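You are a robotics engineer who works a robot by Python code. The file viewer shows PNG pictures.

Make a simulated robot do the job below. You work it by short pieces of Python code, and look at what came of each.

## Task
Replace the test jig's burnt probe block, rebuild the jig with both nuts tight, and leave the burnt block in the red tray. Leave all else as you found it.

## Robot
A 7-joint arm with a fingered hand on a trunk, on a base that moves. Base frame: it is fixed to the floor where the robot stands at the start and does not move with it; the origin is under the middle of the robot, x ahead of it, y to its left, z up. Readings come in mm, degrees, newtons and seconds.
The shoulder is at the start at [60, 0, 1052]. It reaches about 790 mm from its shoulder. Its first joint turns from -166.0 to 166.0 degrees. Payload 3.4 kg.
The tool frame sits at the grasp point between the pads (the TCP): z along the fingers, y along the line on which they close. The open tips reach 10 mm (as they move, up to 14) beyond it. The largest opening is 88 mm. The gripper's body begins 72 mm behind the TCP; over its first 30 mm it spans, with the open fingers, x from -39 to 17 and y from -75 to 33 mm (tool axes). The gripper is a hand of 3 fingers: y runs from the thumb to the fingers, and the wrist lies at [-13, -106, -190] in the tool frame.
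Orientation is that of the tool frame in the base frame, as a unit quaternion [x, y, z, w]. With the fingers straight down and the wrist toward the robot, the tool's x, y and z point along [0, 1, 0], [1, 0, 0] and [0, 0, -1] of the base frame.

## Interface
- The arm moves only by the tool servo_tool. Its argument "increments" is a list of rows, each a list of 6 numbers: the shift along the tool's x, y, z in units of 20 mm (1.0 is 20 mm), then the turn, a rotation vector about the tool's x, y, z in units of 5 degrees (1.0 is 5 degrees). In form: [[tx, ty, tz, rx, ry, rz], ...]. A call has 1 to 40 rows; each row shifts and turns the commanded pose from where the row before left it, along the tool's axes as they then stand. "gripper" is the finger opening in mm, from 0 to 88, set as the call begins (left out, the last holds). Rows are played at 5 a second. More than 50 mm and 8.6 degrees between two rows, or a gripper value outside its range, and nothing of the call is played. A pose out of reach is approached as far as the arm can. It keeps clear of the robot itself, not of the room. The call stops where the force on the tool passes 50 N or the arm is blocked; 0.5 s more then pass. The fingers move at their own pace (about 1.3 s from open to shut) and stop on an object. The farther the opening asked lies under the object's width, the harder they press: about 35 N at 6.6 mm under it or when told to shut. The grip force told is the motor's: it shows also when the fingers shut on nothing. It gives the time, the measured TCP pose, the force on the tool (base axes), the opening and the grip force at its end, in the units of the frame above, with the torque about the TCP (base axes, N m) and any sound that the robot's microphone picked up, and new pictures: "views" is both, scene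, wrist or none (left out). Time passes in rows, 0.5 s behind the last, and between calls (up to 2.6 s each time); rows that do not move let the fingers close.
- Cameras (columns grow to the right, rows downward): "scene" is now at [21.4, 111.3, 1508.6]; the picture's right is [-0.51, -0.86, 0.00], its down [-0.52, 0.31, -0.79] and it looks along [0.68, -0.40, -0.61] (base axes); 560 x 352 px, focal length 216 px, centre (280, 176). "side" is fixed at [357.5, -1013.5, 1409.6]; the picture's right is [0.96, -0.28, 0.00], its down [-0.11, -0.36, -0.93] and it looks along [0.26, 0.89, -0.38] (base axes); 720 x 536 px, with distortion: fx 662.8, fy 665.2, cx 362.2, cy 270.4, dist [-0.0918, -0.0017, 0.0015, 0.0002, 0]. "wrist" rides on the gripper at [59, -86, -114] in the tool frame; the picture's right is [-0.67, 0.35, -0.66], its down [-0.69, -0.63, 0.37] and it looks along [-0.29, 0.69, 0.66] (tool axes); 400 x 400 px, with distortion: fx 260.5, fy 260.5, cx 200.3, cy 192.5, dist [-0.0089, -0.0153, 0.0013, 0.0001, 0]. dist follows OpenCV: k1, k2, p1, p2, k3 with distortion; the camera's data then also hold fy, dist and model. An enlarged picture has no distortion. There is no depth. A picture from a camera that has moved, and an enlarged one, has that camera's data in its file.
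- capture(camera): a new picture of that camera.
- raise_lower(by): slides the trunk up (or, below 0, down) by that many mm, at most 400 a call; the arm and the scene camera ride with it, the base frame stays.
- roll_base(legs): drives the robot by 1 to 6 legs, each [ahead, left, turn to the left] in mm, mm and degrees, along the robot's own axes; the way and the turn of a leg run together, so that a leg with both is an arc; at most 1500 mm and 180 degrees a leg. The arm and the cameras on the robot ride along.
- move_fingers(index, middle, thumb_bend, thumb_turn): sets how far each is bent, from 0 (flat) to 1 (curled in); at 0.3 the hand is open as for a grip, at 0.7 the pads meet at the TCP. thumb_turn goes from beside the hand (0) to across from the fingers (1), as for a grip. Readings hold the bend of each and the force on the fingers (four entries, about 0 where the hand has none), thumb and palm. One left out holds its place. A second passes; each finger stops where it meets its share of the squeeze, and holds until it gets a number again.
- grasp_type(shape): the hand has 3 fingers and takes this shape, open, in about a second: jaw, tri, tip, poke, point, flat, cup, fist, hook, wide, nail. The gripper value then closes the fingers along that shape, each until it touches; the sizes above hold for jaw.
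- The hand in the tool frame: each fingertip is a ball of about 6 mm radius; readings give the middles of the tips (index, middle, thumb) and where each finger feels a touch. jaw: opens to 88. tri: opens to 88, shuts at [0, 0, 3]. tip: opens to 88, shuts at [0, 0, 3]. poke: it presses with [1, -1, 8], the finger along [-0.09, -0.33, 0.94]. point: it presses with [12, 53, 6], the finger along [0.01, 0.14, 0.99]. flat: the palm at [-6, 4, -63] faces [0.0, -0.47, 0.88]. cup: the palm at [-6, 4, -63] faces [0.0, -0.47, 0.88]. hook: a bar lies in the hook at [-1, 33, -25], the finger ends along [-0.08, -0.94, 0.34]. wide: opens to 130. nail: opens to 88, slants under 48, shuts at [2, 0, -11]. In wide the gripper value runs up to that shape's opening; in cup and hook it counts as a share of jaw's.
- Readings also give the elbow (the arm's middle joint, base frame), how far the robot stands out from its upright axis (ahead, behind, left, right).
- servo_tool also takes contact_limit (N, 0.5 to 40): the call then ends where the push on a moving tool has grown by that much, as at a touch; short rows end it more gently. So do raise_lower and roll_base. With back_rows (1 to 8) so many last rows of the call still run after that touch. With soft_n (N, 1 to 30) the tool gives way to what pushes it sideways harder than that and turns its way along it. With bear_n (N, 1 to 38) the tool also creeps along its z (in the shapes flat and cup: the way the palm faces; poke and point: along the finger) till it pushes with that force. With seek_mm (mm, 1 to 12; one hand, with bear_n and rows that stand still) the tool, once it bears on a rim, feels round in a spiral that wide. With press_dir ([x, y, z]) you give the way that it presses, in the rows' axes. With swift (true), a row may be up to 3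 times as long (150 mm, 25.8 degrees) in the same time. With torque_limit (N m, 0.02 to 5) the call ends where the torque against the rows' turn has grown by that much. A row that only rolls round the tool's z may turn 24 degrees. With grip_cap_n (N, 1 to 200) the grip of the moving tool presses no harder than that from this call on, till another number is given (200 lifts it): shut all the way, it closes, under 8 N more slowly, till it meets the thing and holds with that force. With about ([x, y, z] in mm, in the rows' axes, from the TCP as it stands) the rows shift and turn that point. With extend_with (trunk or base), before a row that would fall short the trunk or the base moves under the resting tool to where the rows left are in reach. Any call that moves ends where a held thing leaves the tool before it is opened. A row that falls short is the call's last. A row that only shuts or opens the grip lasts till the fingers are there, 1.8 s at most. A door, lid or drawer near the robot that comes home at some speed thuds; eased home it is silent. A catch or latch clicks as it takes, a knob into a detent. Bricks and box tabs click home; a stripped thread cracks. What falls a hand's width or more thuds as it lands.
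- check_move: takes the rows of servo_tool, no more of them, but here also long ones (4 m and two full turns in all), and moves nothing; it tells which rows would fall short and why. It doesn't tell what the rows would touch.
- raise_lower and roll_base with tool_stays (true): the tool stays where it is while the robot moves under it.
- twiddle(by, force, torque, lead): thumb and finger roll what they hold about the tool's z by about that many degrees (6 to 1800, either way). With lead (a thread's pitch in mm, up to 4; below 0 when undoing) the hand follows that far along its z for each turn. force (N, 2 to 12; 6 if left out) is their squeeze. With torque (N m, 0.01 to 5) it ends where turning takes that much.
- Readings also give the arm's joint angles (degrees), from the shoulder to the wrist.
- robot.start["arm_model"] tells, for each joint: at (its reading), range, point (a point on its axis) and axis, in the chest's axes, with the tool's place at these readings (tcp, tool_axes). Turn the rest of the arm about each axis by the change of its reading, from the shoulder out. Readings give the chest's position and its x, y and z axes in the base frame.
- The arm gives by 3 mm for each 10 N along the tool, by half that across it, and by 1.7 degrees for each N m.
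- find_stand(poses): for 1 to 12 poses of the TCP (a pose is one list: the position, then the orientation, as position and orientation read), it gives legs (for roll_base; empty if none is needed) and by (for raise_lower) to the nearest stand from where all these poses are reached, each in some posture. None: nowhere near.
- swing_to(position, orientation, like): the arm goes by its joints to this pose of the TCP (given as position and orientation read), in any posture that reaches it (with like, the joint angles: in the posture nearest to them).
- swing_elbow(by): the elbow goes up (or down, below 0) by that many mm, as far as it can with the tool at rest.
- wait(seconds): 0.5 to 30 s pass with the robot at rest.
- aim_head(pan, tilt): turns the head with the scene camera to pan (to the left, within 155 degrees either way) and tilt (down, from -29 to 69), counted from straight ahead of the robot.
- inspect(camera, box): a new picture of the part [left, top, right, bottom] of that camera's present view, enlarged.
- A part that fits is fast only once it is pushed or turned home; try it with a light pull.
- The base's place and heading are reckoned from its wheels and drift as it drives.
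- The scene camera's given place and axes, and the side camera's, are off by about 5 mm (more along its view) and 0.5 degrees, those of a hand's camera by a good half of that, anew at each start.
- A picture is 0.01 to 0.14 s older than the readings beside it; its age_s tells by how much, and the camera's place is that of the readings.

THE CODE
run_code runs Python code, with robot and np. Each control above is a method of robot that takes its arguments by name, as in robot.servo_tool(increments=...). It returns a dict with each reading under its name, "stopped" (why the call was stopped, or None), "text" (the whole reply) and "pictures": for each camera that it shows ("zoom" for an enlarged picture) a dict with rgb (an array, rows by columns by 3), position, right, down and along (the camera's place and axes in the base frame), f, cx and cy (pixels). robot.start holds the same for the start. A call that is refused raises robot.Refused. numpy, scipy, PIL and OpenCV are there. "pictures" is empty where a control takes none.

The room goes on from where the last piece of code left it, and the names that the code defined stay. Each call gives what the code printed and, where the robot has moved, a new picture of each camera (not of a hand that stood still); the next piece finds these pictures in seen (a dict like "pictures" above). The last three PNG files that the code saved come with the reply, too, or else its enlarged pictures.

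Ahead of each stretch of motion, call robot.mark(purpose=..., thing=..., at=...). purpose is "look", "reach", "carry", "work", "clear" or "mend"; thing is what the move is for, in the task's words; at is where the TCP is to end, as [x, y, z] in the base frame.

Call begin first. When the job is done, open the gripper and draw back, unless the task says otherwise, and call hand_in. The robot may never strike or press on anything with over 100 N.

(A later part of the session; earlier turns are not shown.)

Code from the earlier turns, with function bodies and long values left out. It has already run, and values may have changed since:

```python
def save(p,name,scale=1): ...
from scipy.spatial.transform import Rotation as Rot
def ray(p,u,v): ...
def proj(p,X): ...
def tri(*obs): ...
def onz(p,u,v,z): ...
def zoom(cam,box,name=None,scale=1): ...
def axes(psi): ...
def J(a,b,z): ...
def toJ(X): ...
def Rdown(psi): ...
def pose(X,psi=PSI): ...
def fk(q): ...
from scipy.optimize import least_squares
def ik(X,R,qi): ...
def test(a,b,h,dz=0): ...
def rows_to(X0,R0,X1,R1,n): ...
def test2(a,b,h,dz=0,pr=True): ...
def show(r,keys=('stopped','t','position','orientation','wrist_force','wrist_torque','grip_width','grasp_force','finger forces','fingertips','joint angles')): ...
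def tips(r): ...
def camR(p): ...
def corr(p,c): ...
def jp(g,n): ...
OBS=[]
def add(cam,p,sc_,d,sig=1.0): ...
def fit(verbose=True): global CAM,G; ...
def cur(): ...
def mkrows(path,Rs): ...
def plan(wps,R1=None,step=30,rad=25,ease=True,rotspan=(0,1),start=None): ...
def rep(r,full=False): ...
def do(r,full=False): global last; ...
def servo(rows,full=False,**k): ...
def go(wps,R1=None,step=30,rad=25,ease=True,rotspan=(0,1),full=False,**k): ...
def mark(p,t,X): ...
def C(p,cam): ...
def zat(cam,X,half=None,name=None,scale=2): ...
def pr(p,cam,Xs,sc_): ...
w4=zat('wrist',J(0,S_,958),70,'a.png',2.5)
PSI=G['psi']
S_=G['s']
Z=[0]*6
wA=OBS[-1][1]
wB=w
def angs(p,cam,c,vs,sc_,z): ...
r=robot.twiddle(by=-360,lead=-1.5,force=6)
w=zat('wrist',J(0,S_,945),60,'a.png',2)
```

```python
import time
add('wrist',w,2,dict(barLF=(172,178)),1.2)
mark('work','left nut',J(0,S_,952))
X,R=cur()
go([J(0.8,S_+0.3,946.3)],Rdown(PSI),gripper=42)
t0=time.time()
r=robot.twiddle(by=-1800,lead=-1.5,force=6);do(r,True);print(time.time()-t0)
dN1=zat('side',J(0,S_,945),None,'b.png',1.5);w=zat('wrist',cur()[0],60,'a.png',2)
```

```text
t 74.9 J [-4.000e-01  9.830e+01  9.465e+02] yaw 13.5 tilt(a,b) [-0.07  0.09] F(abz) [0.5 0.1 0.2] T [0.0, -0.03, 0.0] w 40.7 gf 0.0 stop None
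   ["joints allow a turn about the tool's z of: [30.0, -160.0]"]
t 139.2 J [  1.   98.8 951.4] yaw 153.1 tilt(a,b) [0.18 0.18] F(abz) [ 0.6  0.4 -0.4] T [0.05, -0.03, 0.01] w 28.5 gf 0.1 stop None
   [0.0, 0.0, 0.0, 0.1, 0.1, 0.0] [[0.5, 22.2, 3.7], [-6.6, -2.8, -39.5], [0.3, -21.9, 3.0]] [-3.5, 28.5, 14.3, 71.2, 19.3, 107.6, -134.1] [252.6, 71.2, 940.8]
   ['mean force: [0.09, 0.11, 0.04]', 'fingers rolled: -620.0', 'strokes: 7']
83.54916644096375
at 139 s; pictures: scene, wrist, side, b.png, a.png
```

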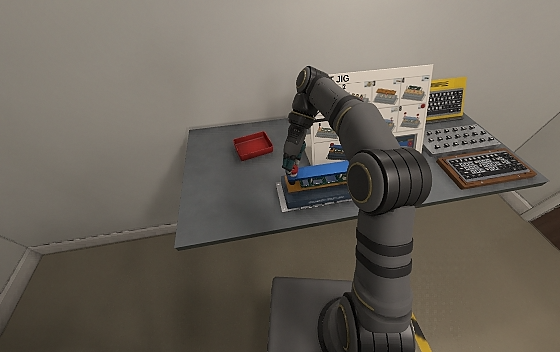

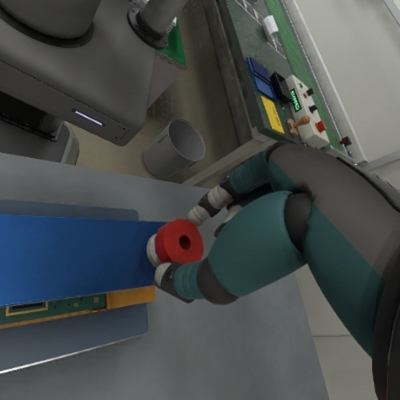

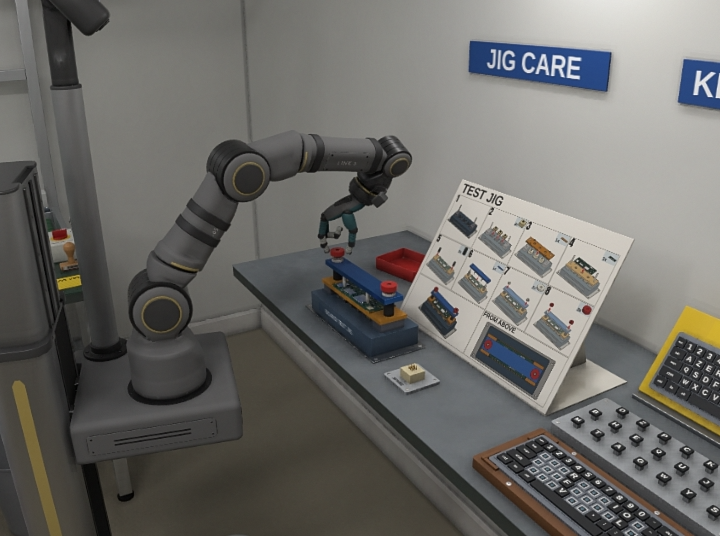

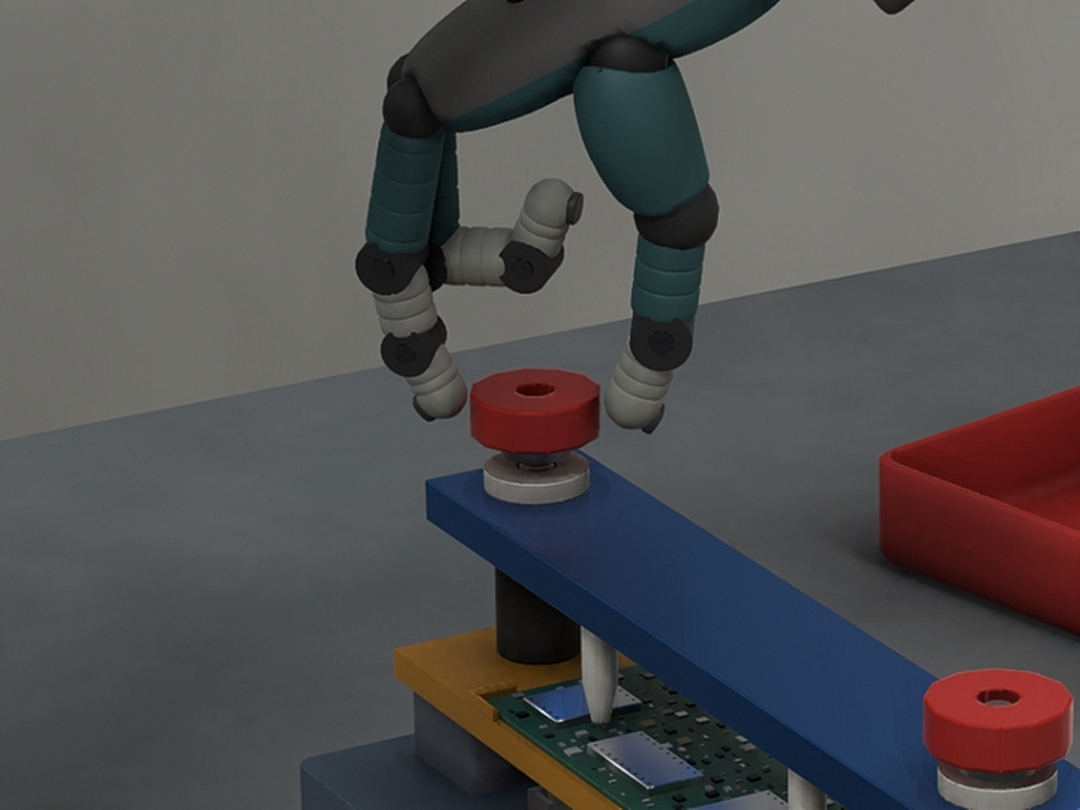

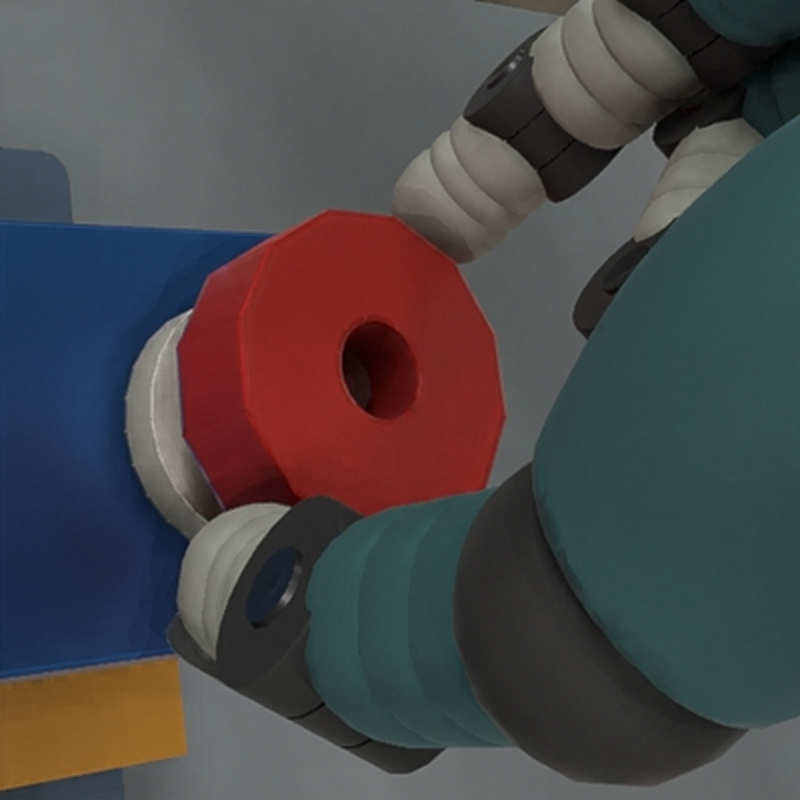

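```python
def swingback(X,psi,gripper=42):
    X0,R0=cur();R1=Rdown(psi)
    dR=(R0.inv()*R1).as_rotvec();n=int(np.ceil(np.degrees(np.linalg.norm(dR))/8.3))
    # small correction first, then a pure roll
    ang=np.degrees(dR[2]);m=max(1,int(np.ceil(abs(ang)/20)))
    Rm=R0*Rot.from_rotvec([0,0,np.radians(ang)])
    rows=[[0,0,0,0,0,ang/m/5]]*m+mkrows([X0,np.array(X)],[Rm,R1])
    return servo(rows,gripper=gripper)
mark('work','left nut',J(0,S_,953))
swingback(J(0.8,S_+0.3,948.0),PSI)
r=robot.twiddle(by=-1800,lead=-1.25,force=6);do(r,True)
dN1=zat('side',J(0,S_,945),None,'b.png',1.5);w=zat('wrist',cur()[0],60,'a.png',2)
```

```text
t 141.4 J [-8.000e-01  9.680e+01  9.465e+02] yaw 13.6 tilt(a,b) [0.02 0.16] F(abz) [0.1 0.2 0.4] T [-0.03, -0.02, 0.0] w 38.2 gf 0.0 stop None
   ["joints allow a turn about the tool's z of: [140.0, -160.0]"]
t 177.1 J [  0.   98.  954.4] yaw 152.9 tilt(a,b) [ 0.36 -0.  ] F(abz) [-0.1  0.8 -0.7] T [0.01, 0.03, -0.03] w 24.2 gf 6.1 stop it has come off its thread and is still held
   [5.4, 0.1, 0.0, 0.0, 5.3, 0.0] [[-0.3, 17.2, 3.5], [-7.2, -1.8, -48.7], [0.3, -20.3, 2.2]] [-10.7, 27.6, 3.8, 71.0, 23.0, 108.9, -136.6] [252.6, 71.2, 940.8]
   ['touch: [[0.0, 12.9, 2.9], -, [-1.6, -15.1, 2.2]]', 'fingers rolled: -500.0', 'strokes: 4', 'stopped: it has come off its thread and is still held']
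at 177 s; pictures: scene, wrist, side, b.png, a.png
```

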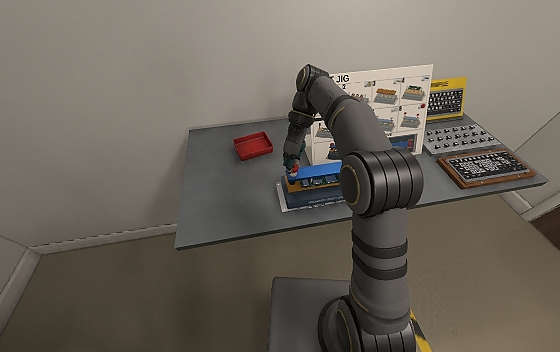

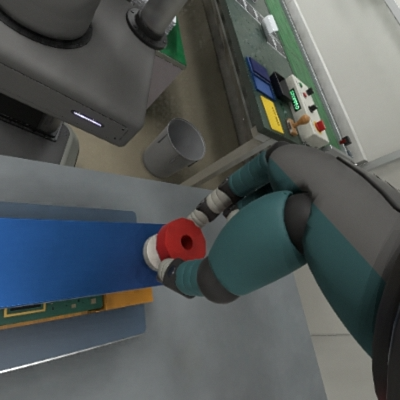

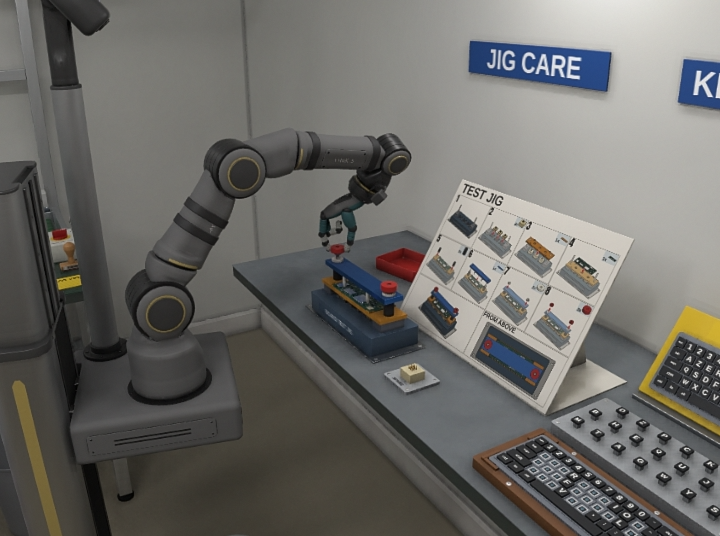

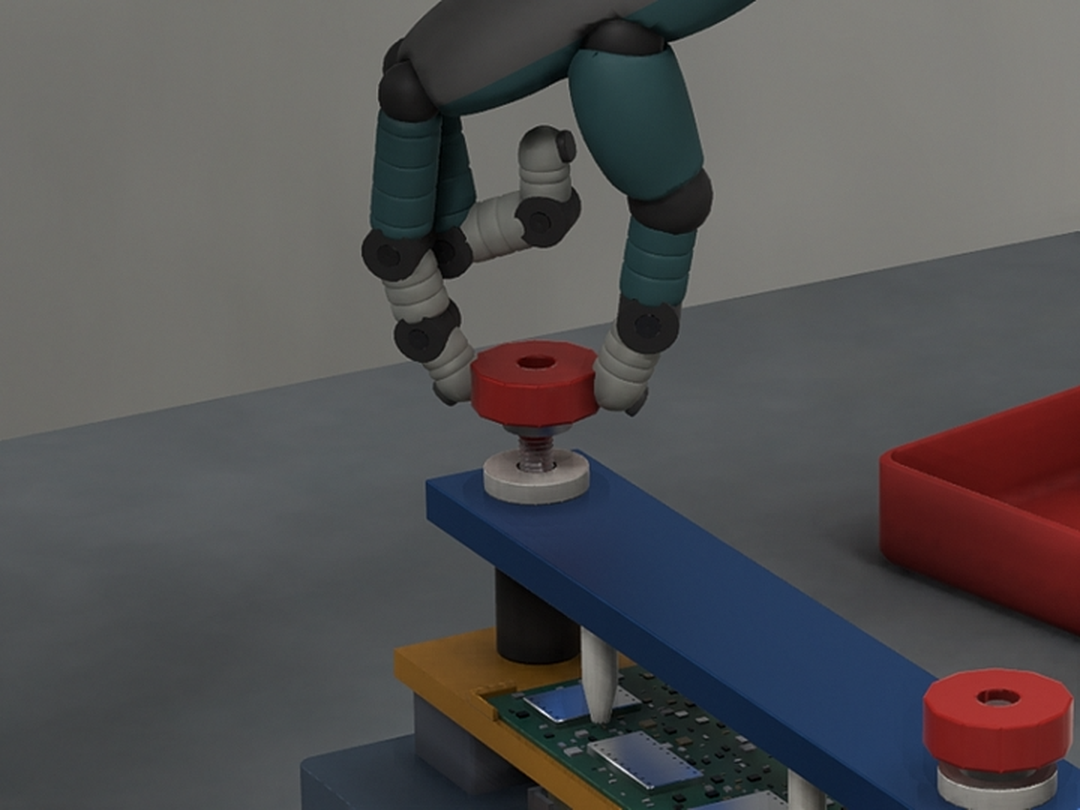

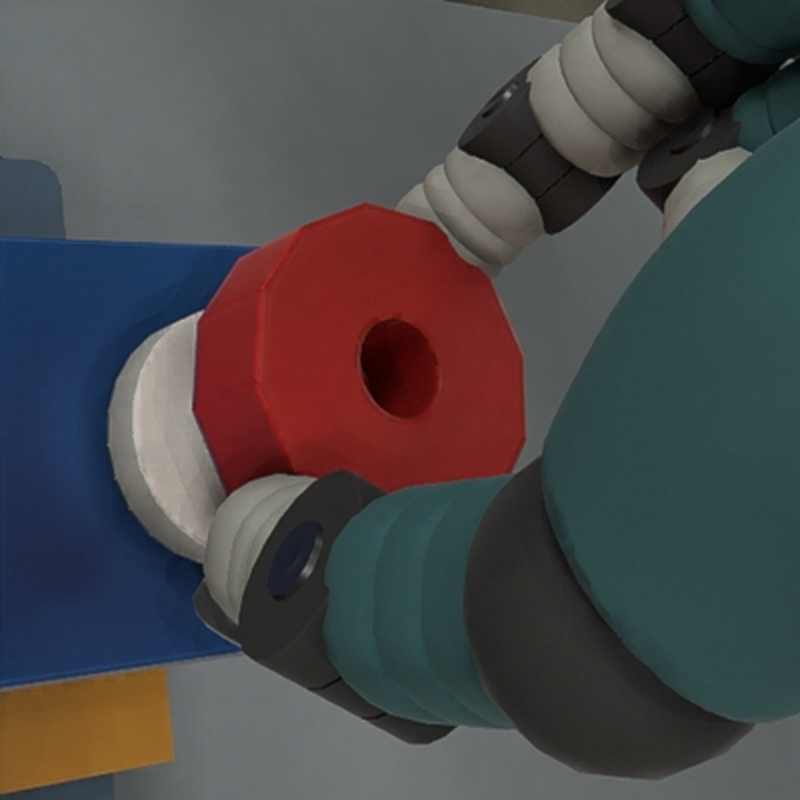

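```python
PK=dict(nutL=(-60,185),washL=(-60,235),spacL=(-60,285),nutR=(45,-175),washR=(45,-225),spacR=(45,-275),bar=(110,285),plate=(20,285))
X,R=cur()
mark('carry','left nut',J(*PK['nutL'],835))
servo(plan([X+[0,0,16]],R,step=12),gripper=0,grip_cap_n=8)
rows=plan([J(-20,130,985),J(*PK['nutL'],950),J(*PK['nutL'],846)],rotspan=(0,0.9),rad=40)
print(len(rows),robot.check_move(increments=rows)['text'])
servo(rows,full=True)
d=zat('side',cur()[0],None,'b.png',1.5);w=zat('wrist',cur()[0],60,'a.png',2)
```

```text
t 178.1 J [  0.   97.2 969.7] yaw 152.9 tilt(a,b) [ 0.4  -0.11] F(abz) [-0.1  0.1  0.3] T [-0.01, -0.03, 0.0] w 22.7 gf 8.0 stop None
   ['touch: [[0.8, 13.7, 2.5], -, [1.3, -14.7, 3.2]]', "joints allow a turn about the tool's z of: [260.0, -10.0]"]
34 every row is in reach
fingertips at the last pose, as now bent (base frame): [[601.0, 288.0, 844.0], [585.0, 277.0, 896.0], [566.0, 281.0, 844.0]]
t 185.0 J [-61.2 185.8 846.9] yaw 13.6 tilt(a,b) [-0.23  0.11] F(abz) [ 0.5  0.2 -0.8] T [-0.01, 0.01, 0.02] w 22.3 gf 8.1 stop None
   [7.2, 0.1, 0.1, 0.1, 7.2, 0.1] [[-0.3, 16.0, 2.5], [-7.2, -1.8, -48.7], [1.2, -18.6, 3.4]] [22.0, -25.7, 61.0, 139.8, 16.1, 20.2, 15.7] [252.0, 71.3, 940.8]
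   ['touch: [[1.2, 13.0, 2.8], -, [0.6, -14.9, 2.5]]', "joints allow a turn about the tool's z of: [0.0, -20.0]"]
at 185 s; pictures: scene, wrist, side, b.png, a.png
```

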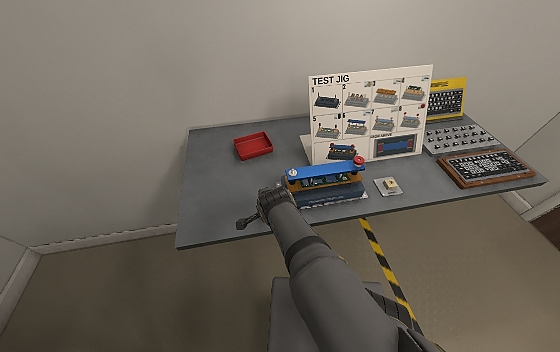

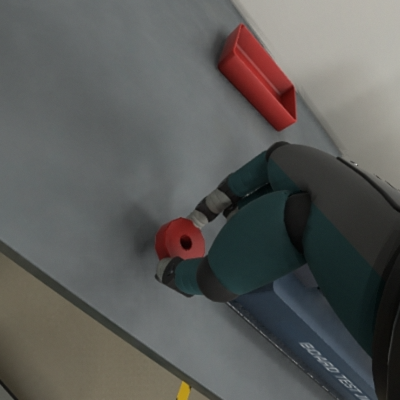

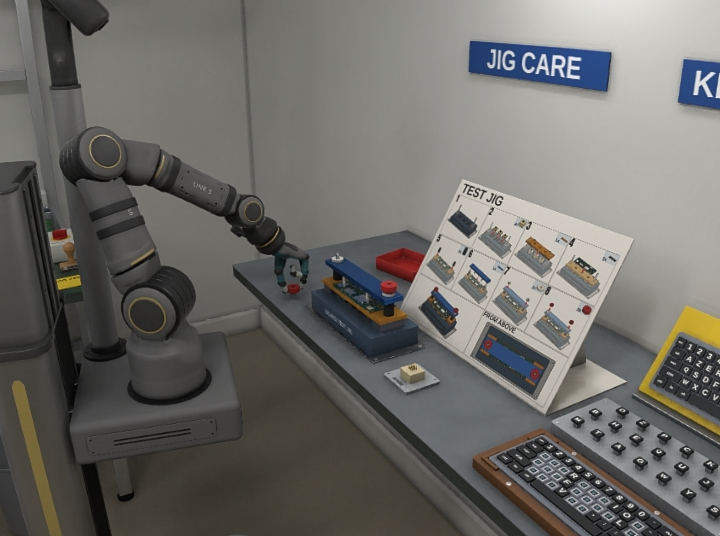

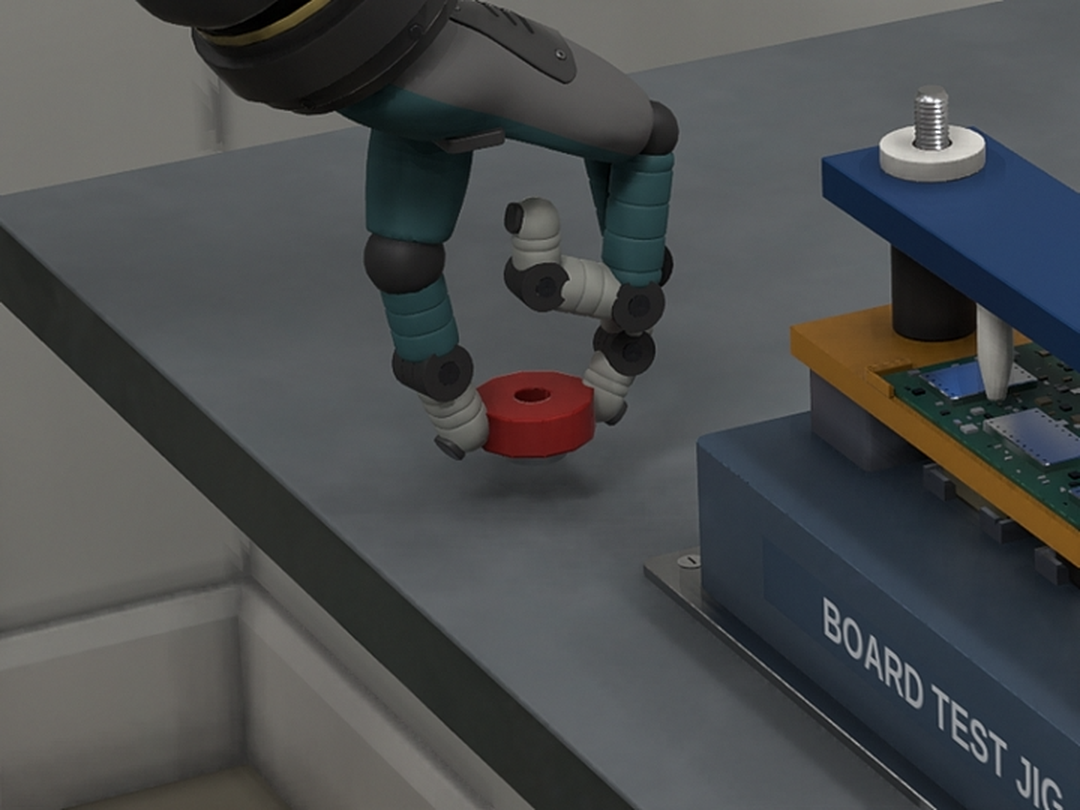

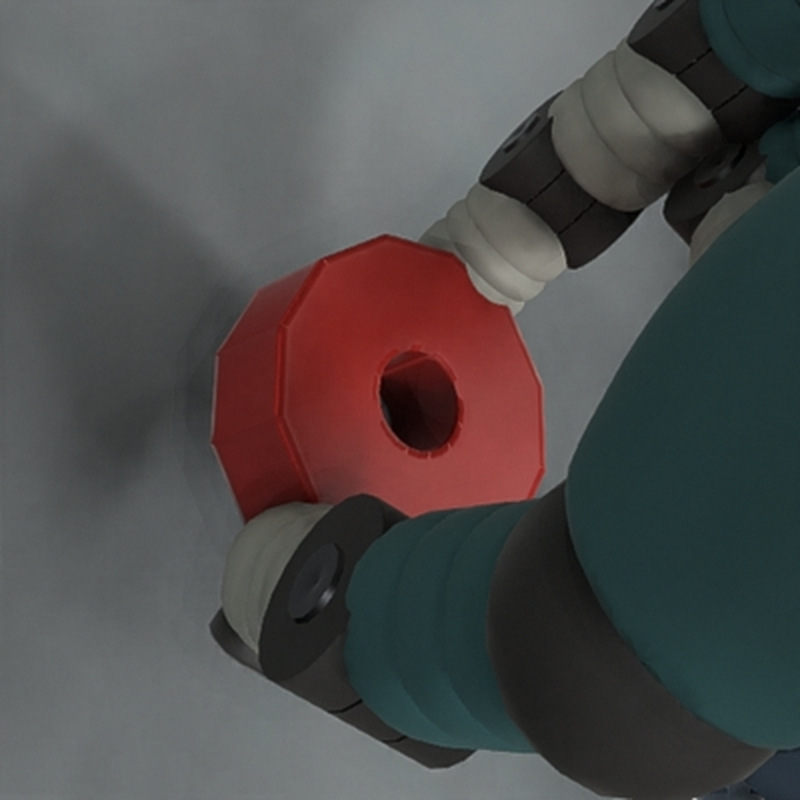

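```python
def down(mm,stepmm=2,**k):
    n=int(np.ceil(abs(mm)/stepmm));X,R=cur()
    v=R.inv().apply([0,0,-mm/n])/20
    return servo([[float(v[0]),float(v[1]),float(v[2]),0,0,0]]*n,**k)
down(16,1.5,contact_limit=2,full=True)
d=zat('side',cur()[0],None,'b.png',1.5)
```

```text
t 187.8 J [-61.9 185.6 832.9] yaw 13.6 tilt(a,b) [-0.23  0.11] F(abz) [-1.7  0.8  1.6] T [-0.01, 0.0, 0.02] w 21.0 gf 8.5 stop stopped in row 11: the force on the tool changed by as much as was asked; the commanded pose now lies on the row's line, as far along as the tool got
   [7.3, 0.0, 0.0, 0.0, 7.6, 0.1] [[-0.2, 15.9, 4.6], [-7.2, -1.8, -48.7], [1.2, -18.6, 3.4]] [25.5, -24.3, 65.5, 140.7, 15.4, 17.0, 17.3] [251.9, 71.3, 940.8]
   ['touch: [[1.3, 13.5, 4.2], -, [-0.3, -14.6, 3.0]]', "joints allow a turn about the tool's z of: [0.0, -20.0]", "stopped in row 11: the force on the tool changed by as much as was asked; the commanded pose now lies on the row's line, as far along as the tool got"]
at 188 s; pictures: scene, wrist, side, b.png
```

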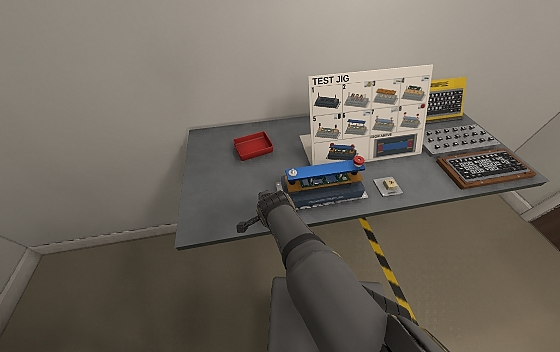

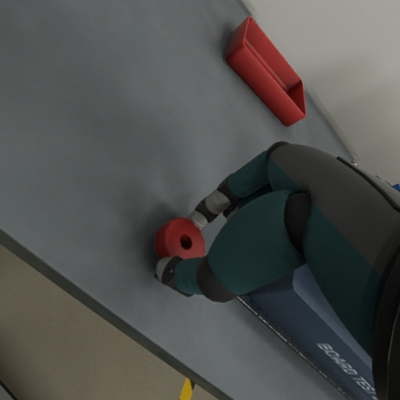

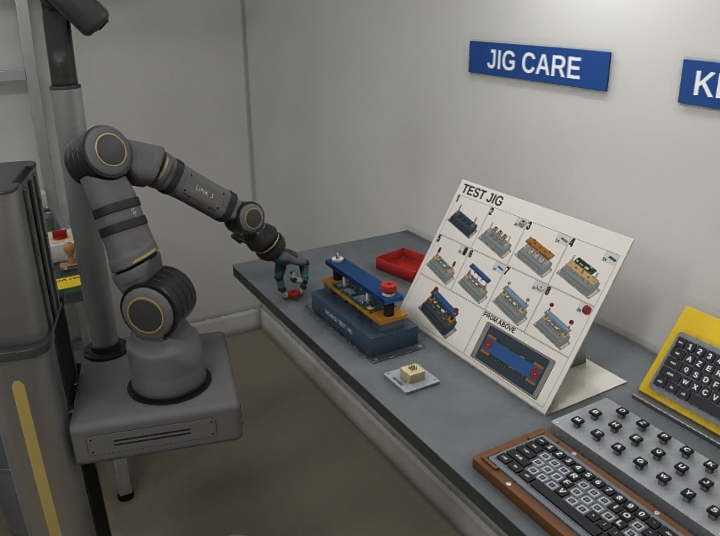

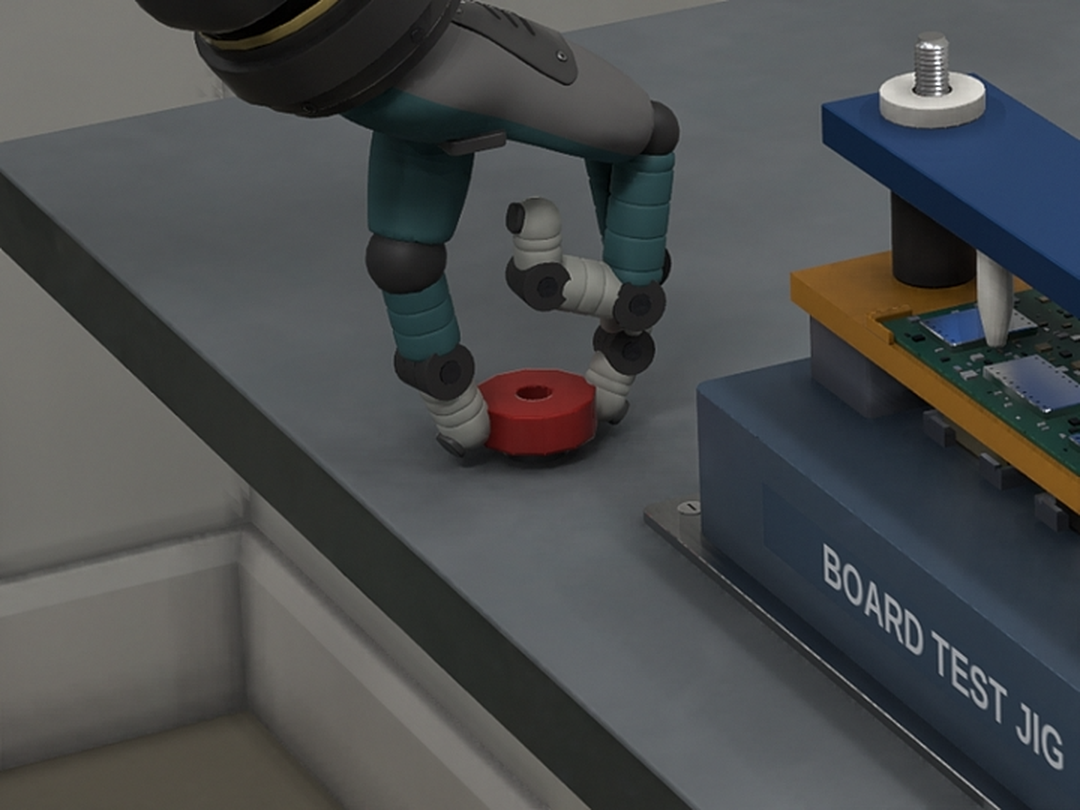

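```python
REC={}
REC['nutL_put']=toJ(cur()[0])
mark('clear','left nut',J(-60,185,880))
servo([Z,Z],gripper=44)
w=zat('wrist',cur()[0],60,'c.png',2);wNL=w
mark('reach','right nut',J(0,-S_,945))
go([J(-62,186,985),J(0,-S_+25,990),J(0,-S_,968)],rad=50,step=40,full=True)
d=zat('side',J(0,-S_,950),None,'b.png',1.5);w=zat('wrist',J(0,-S_,950),70,'a.png',2.5)
pr(w,'wrist',dict(nut=jp(G,'nutR')),2.5)
```

```text
t 189.3 J [-60.5 186.6 834. ] yaw 13.6 tilt(a,b) [-0.23  0.11] F(abz) [0.  0.  0.4] T [-0.03, 0.01, -0.03] w 43.2 gf 0.0 stop None
   ['mean force: [-0.02, 0.11, 0.53]', "joints allow a turn about the tool's z of: [0.0, -20.0]"]
t 193.1 J [ -1.  -99.  967.1] yaw 13.4 tilt(a,b) [-0.05  0.25] F(abz) [-0.9 -0.3  0.1] T [-0.01, 0.0, 0.03] w 43.0 gf 0.0 stop None
   [0.1, 0.0, 0.0, 0.0, 0.0, 0.0] [[-0.5, 27.6, 3.8], [-6.7, -3.2, -41.2], [-0.9, -29.2, 3.4]] [9.4, -7.3, -6.1, 112.3, 23.9, 44.4, -41.8] [252.3, 70.9, 941.1]
   ["joints allow a turn about the tool's z of: [150.0, -110.0]"]
wrist nut [478.2 510.7]
at 193 s; pictures: scene, wrist, side, c.png, b.png, a.png
```

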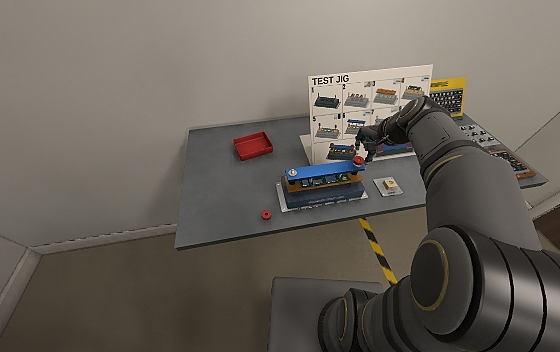

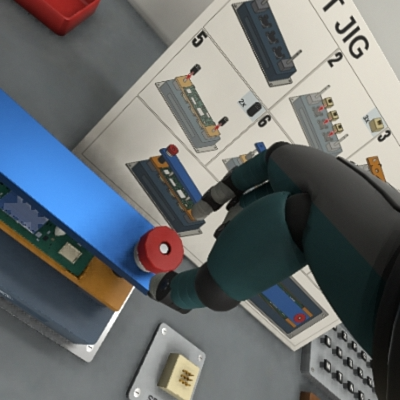

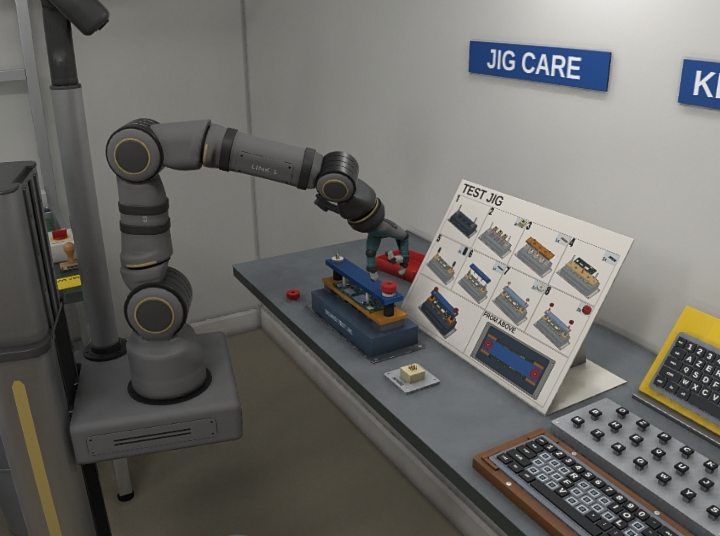

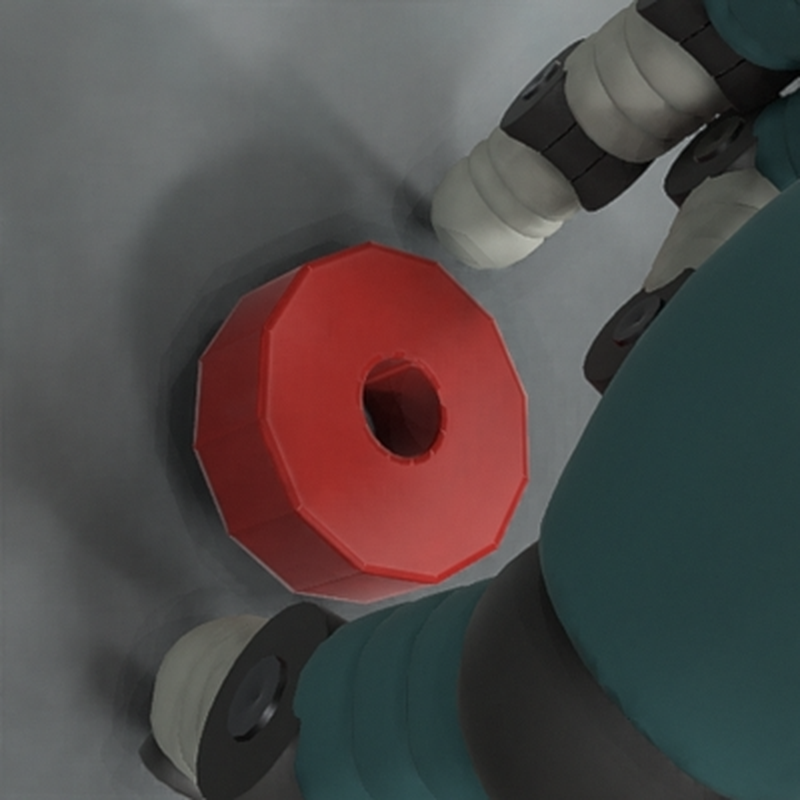

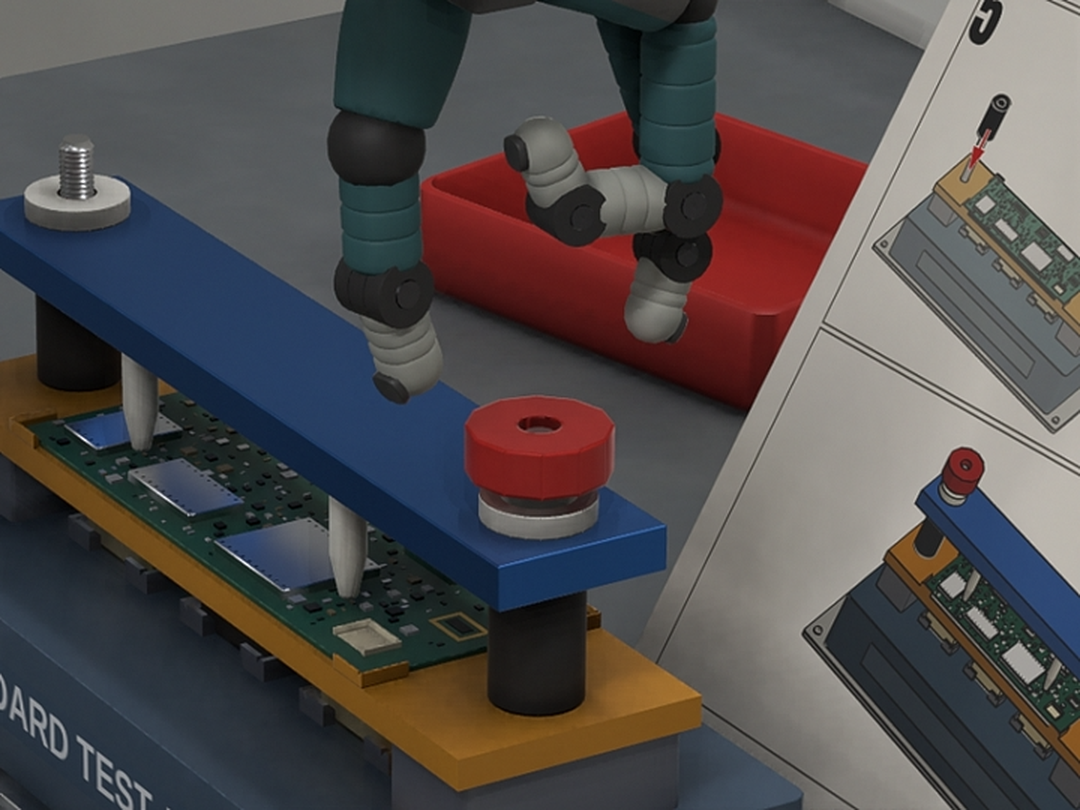

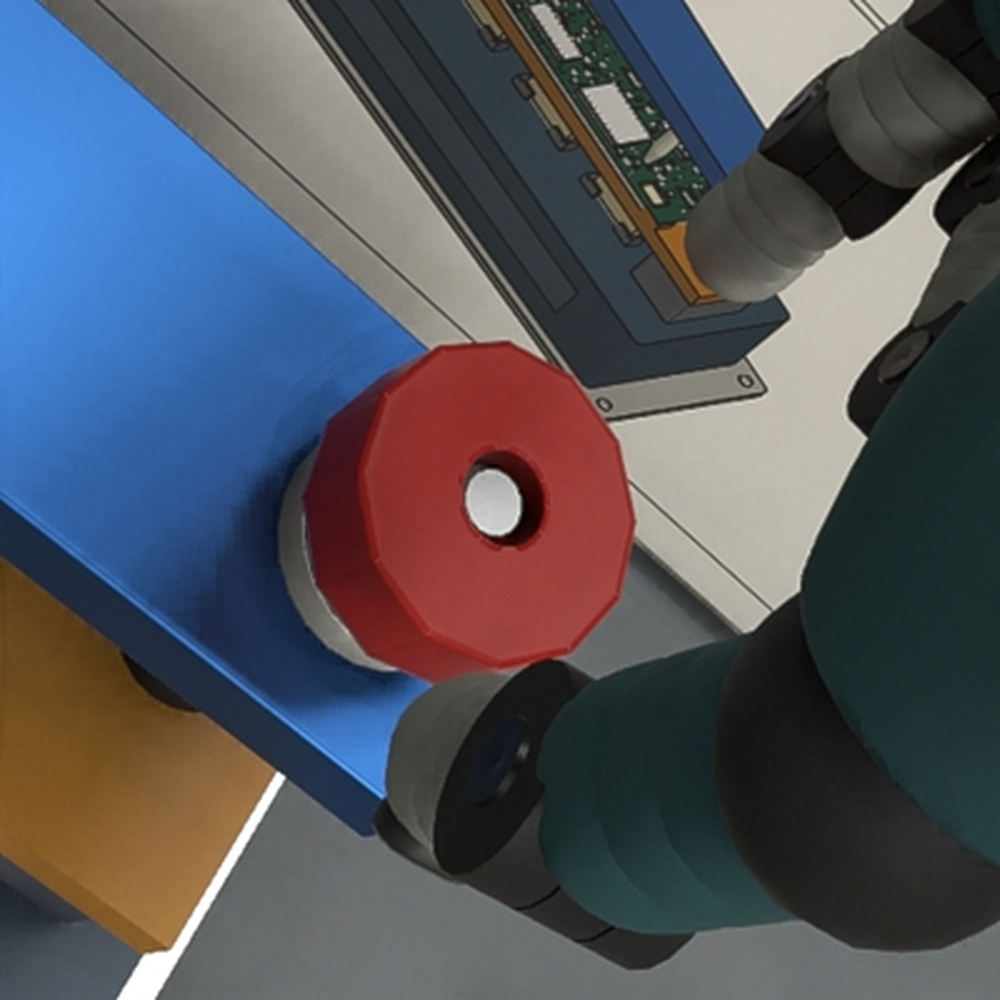

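```python
def fitnut(p,vs,sc_,z0=946.3,cam='wrist',R=15.0):
    p=C(p,cam);vs=np.array(vs)/sc_
    P0=np.array([onz(p,u,v,z0) for u,v in vs])
    A_=np.c_[2*P0[:,:2],np.ones(len(P0))];c=np.linalg.lstsq(A_,(P0[:,:2]**2).sum(1),rcond=None)[0][:2]
    an=np.arctan2(P0[:,1]-c[1],P0[:,0]-c[0]);ph=np.angle(np.exp(12j*an).mean())/12;k=np.round((an-ph)/(np.pi/6))
    def f(x): return np.concatenate([proj(p,[x[0]+R*np.cos(x[3]+kk*np.pi/6),x[1]+R*np.sin(x[3]+kk*np.pi/6),x[2]])-v for kk,v in zip(k,vs)])
    s=least_squares(f,[c[0],c[1],z0,ph]);print('free',toJ(s.x[:3]),'phase',round(np.degrees(s.x[3])%30,1),'rms',np.sqrt((s.fun**2).mean()).round(2),'| at z0',toJ([c[0],c[1],z0]))
    return s.x
fitnut(w4,[(382,380),(448,377),(512,409),(558,474),(573,552),(558,629),(510,683),(440,697),(367,665),(315,595),(302,510),(327,428)],2.5)
fitnut(w,[(441,346),(510,343),(574,376),(620,443),(636,521),(620,600),(571,655),(500,668),(427,636),(374,566),(360,479),(386,396)],2.5)
fitnut(wNL,[(371,241),(438,262),(494,318),(526,394),(528,479),(496,549),(436,583),(361,569),(297,508),(261,417),(265,330),(306,267)],2,835.4)
wR1=w
w=zat('wrist',J(-30,-170,830),90,'a.png',2.5);wR2=w
s=zat('scene',J(0,0,900),None,'b.png',2)
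```

```text
free [7.000e-01 9.720e+01 9.457e+02] phase 13.8 rms 0.44 | at z0 [4.000e-01 9.740e+01 9.463e+02]
free [  2.2 -99.2 947.1] phase 13.6 rms 0.63 | at z0 [  2.7 -99.4 946.3]
free [-62.5 187.2 836.3] phase 27.3 rms 0.62 | at z0 [-61.8 186.7 835.4]
at 193 s; pictures: a.png, b.png
```

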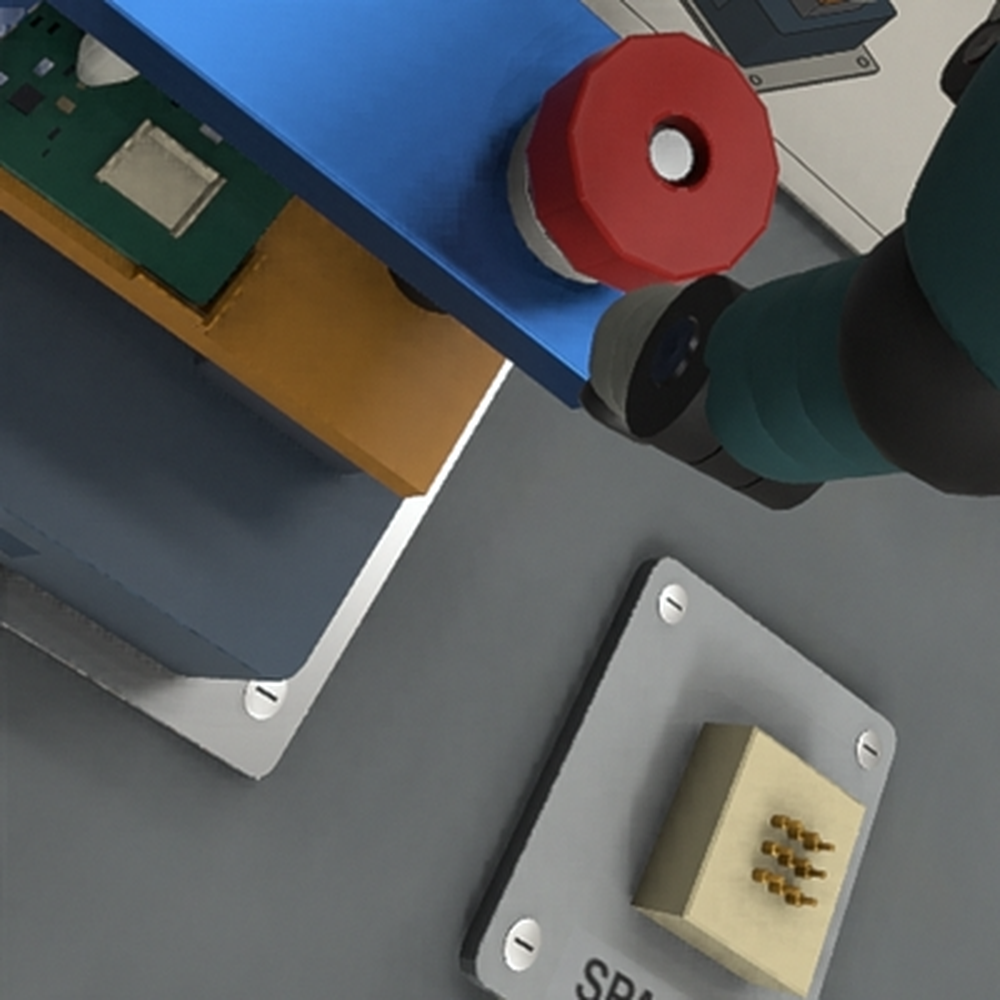

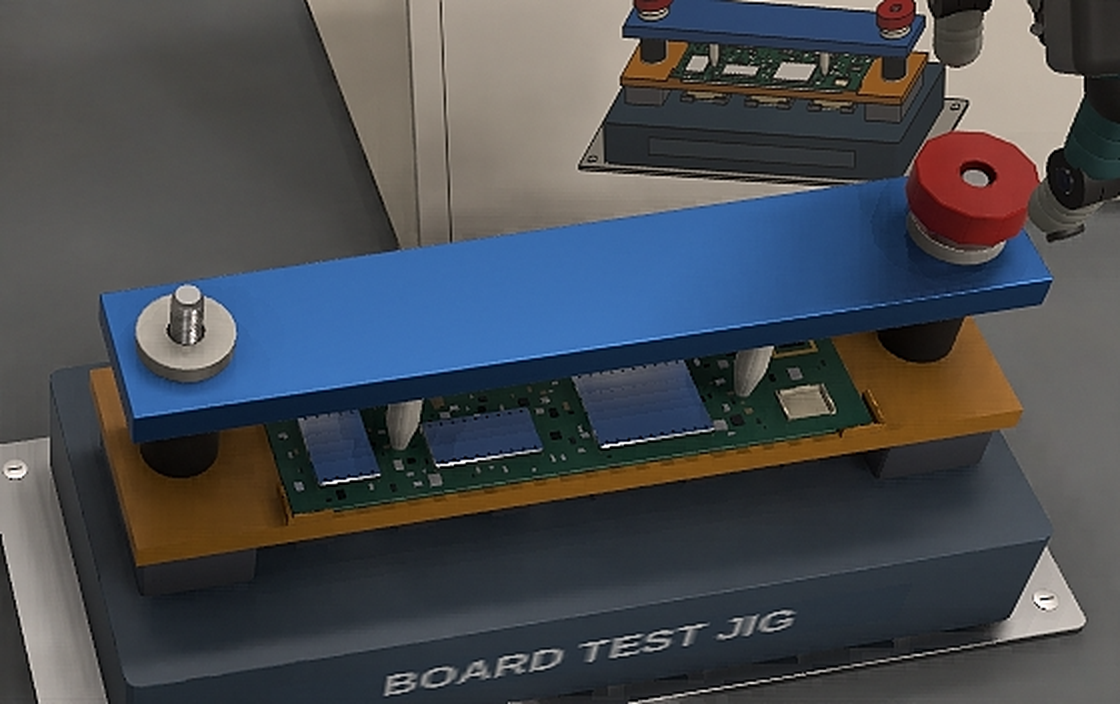

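```python
REC['nutL']=J(-62.3,186.6,834.0)
O=J(1.4,-0.9,0);PSI=13.85;S_=98.1
np.set_printoptions(suppress=True)
mark('reach','right nut',J(0,-S_,944))
go([J(0,-S_,956),J(0,-S_,944.3)],Rdown(-1.3),step=15,rotspan=(0,0.8))
servo([Z,Z,Z,Z],gripper=0,grip_cap_n=20,full=True)
def tz(n=3):
    return np.mean([robot.wait(seconds=0.5)['wrist_torque'][2] for i in range(n)]).round(3)
mark('work','right nut',J(0,-S_,944))
for i in range(4):
    r=servo([[0,0,0,0,0,-0.7]],torque_limit=1.0);print(r['fingertips'],'Tz',tz(2))
    w=zat('wrist',cur()[0],60,'abc'[min(i,2)]+'.png',2)
    globals()['wq%d'%i]=w
```

```text
t 194.3 J [ -0.1 -98.8 942.8] yaw -1.5 tilt(a,b) [0.2  0.12] F(abz) [-0.4  0.2  0.2] T [-0.01, -0.02, -0.03] w 43.0 gf 0.0 stop None
   ["joints allow a turn about the tool's z of: [140.0, -130.0]"]
t 196.0 J [ -0.4 -98.9 942.2] yaw -1.5 tilt(a,b) [0.26 0.02] F(abz) [ 0.2 -1.5 -0.7] T [-0.02, -0.02, -0.05] w 18.6 gf 19.7 stop None
   [19.7, 0.0, 0.0, 0.1, 19.0, 0.0] [[0.5, 14.9, 3.6], [-7.0, -3.3, -45.0], [1.6, -18.7, 2.3]] [11.5, -8.5, 0.2, 118.3, 11.2, 34.1, -17.3] [252.3, 70.7, 941.1]
   ['mean force: [0.34, -0.09, -0.04]', 'touch: [[0.5, 12.8, 3.8], -, [0.8, -15.2, 2.2]]', "joints allow a turn about the tool's z of: [140.0, -130.0]"]
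t 196.8 J [ -0.6 -98.5 942.4] yaw 1.9 tilt(a,b) [0.19 0.12] F(abz) [ 0.2 -3.3  0.4] T [-0.02, -0.05, -0.05] w 18.2 gf 19.4 stop None
   ['touch: [[1.4, 12.3, 3.6], -, [0.2, -14.9, 1.8]]', "joints allow a turn about the tool's z of: [150.0, -130.0]"]
[[1.6, 15.6, 4.6], [-6.5, -2.6, -48.8], [-0.7, -17.6, 1.7]] Tz -0.03
t 198.6 J [ -0.5 -98.8 942.5] yaw 5.5 tilt(a,b) [ 0.48 -0.09] F(abz) [ 0.7 -3.6 -0.7] T [0.0, -0.02, -0.02] w 18.2 gf 19.9 stop None
   ['touch: [[1.3, 13.2, 4.0], -, [2.0, -15.8, 2.4]]', "joints allow a turn about the tool's z of: [150.0, -130.0]"]
[[1.6, 15.6, 4.6], [-6.6, -2.1, -49.5], [0.9, -18.6, 1.4]] Tz -0.01
t 200.4 J [ -0.4 -99.4 942.5] yaw 8.9 tilt(a,b) [ 0.48 -0.08] F(abz) [ 1.  -3.2  1. ] T [-0.03, -0.05, -0.03] w 18.1 gf 20.4 stop None
   ['touch: [[1.9, 13.0, 4.1], -, [1.3, -14.8, 1.6]]', "joints allow a turn about the tool's z of: [150.0, -120.0]"]
[[1.6, 15.6, 4.6], [-6.6, -2.1, -49.5], [2.8, -17.6, 1.3]] Tz -0.025
t 202.1 J [ -0.3 -99.  942.5] yaw 12.6 tilt(a,b) [ 0.21 -0.27] F(abz) [ 2.  -1.1 -0.9] T [0.04, -0.05, -0.06] w 18.1 gf 20.2 stop None
   ['touch: [[0.9, 13.1, 4.6], -, [1.9, -15.3, 1.6]]', "joints allow a turn about the tool's z of: [160.0, -120.0]"]
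[[0.0, 15.0, 4.2], [-6.6, -2.1, -49.5], [2.0, -18.0, 2.3]] Tz -0.015
at 203 s; pictures: scene, wrist, side, a.png, b.png, c.png
```

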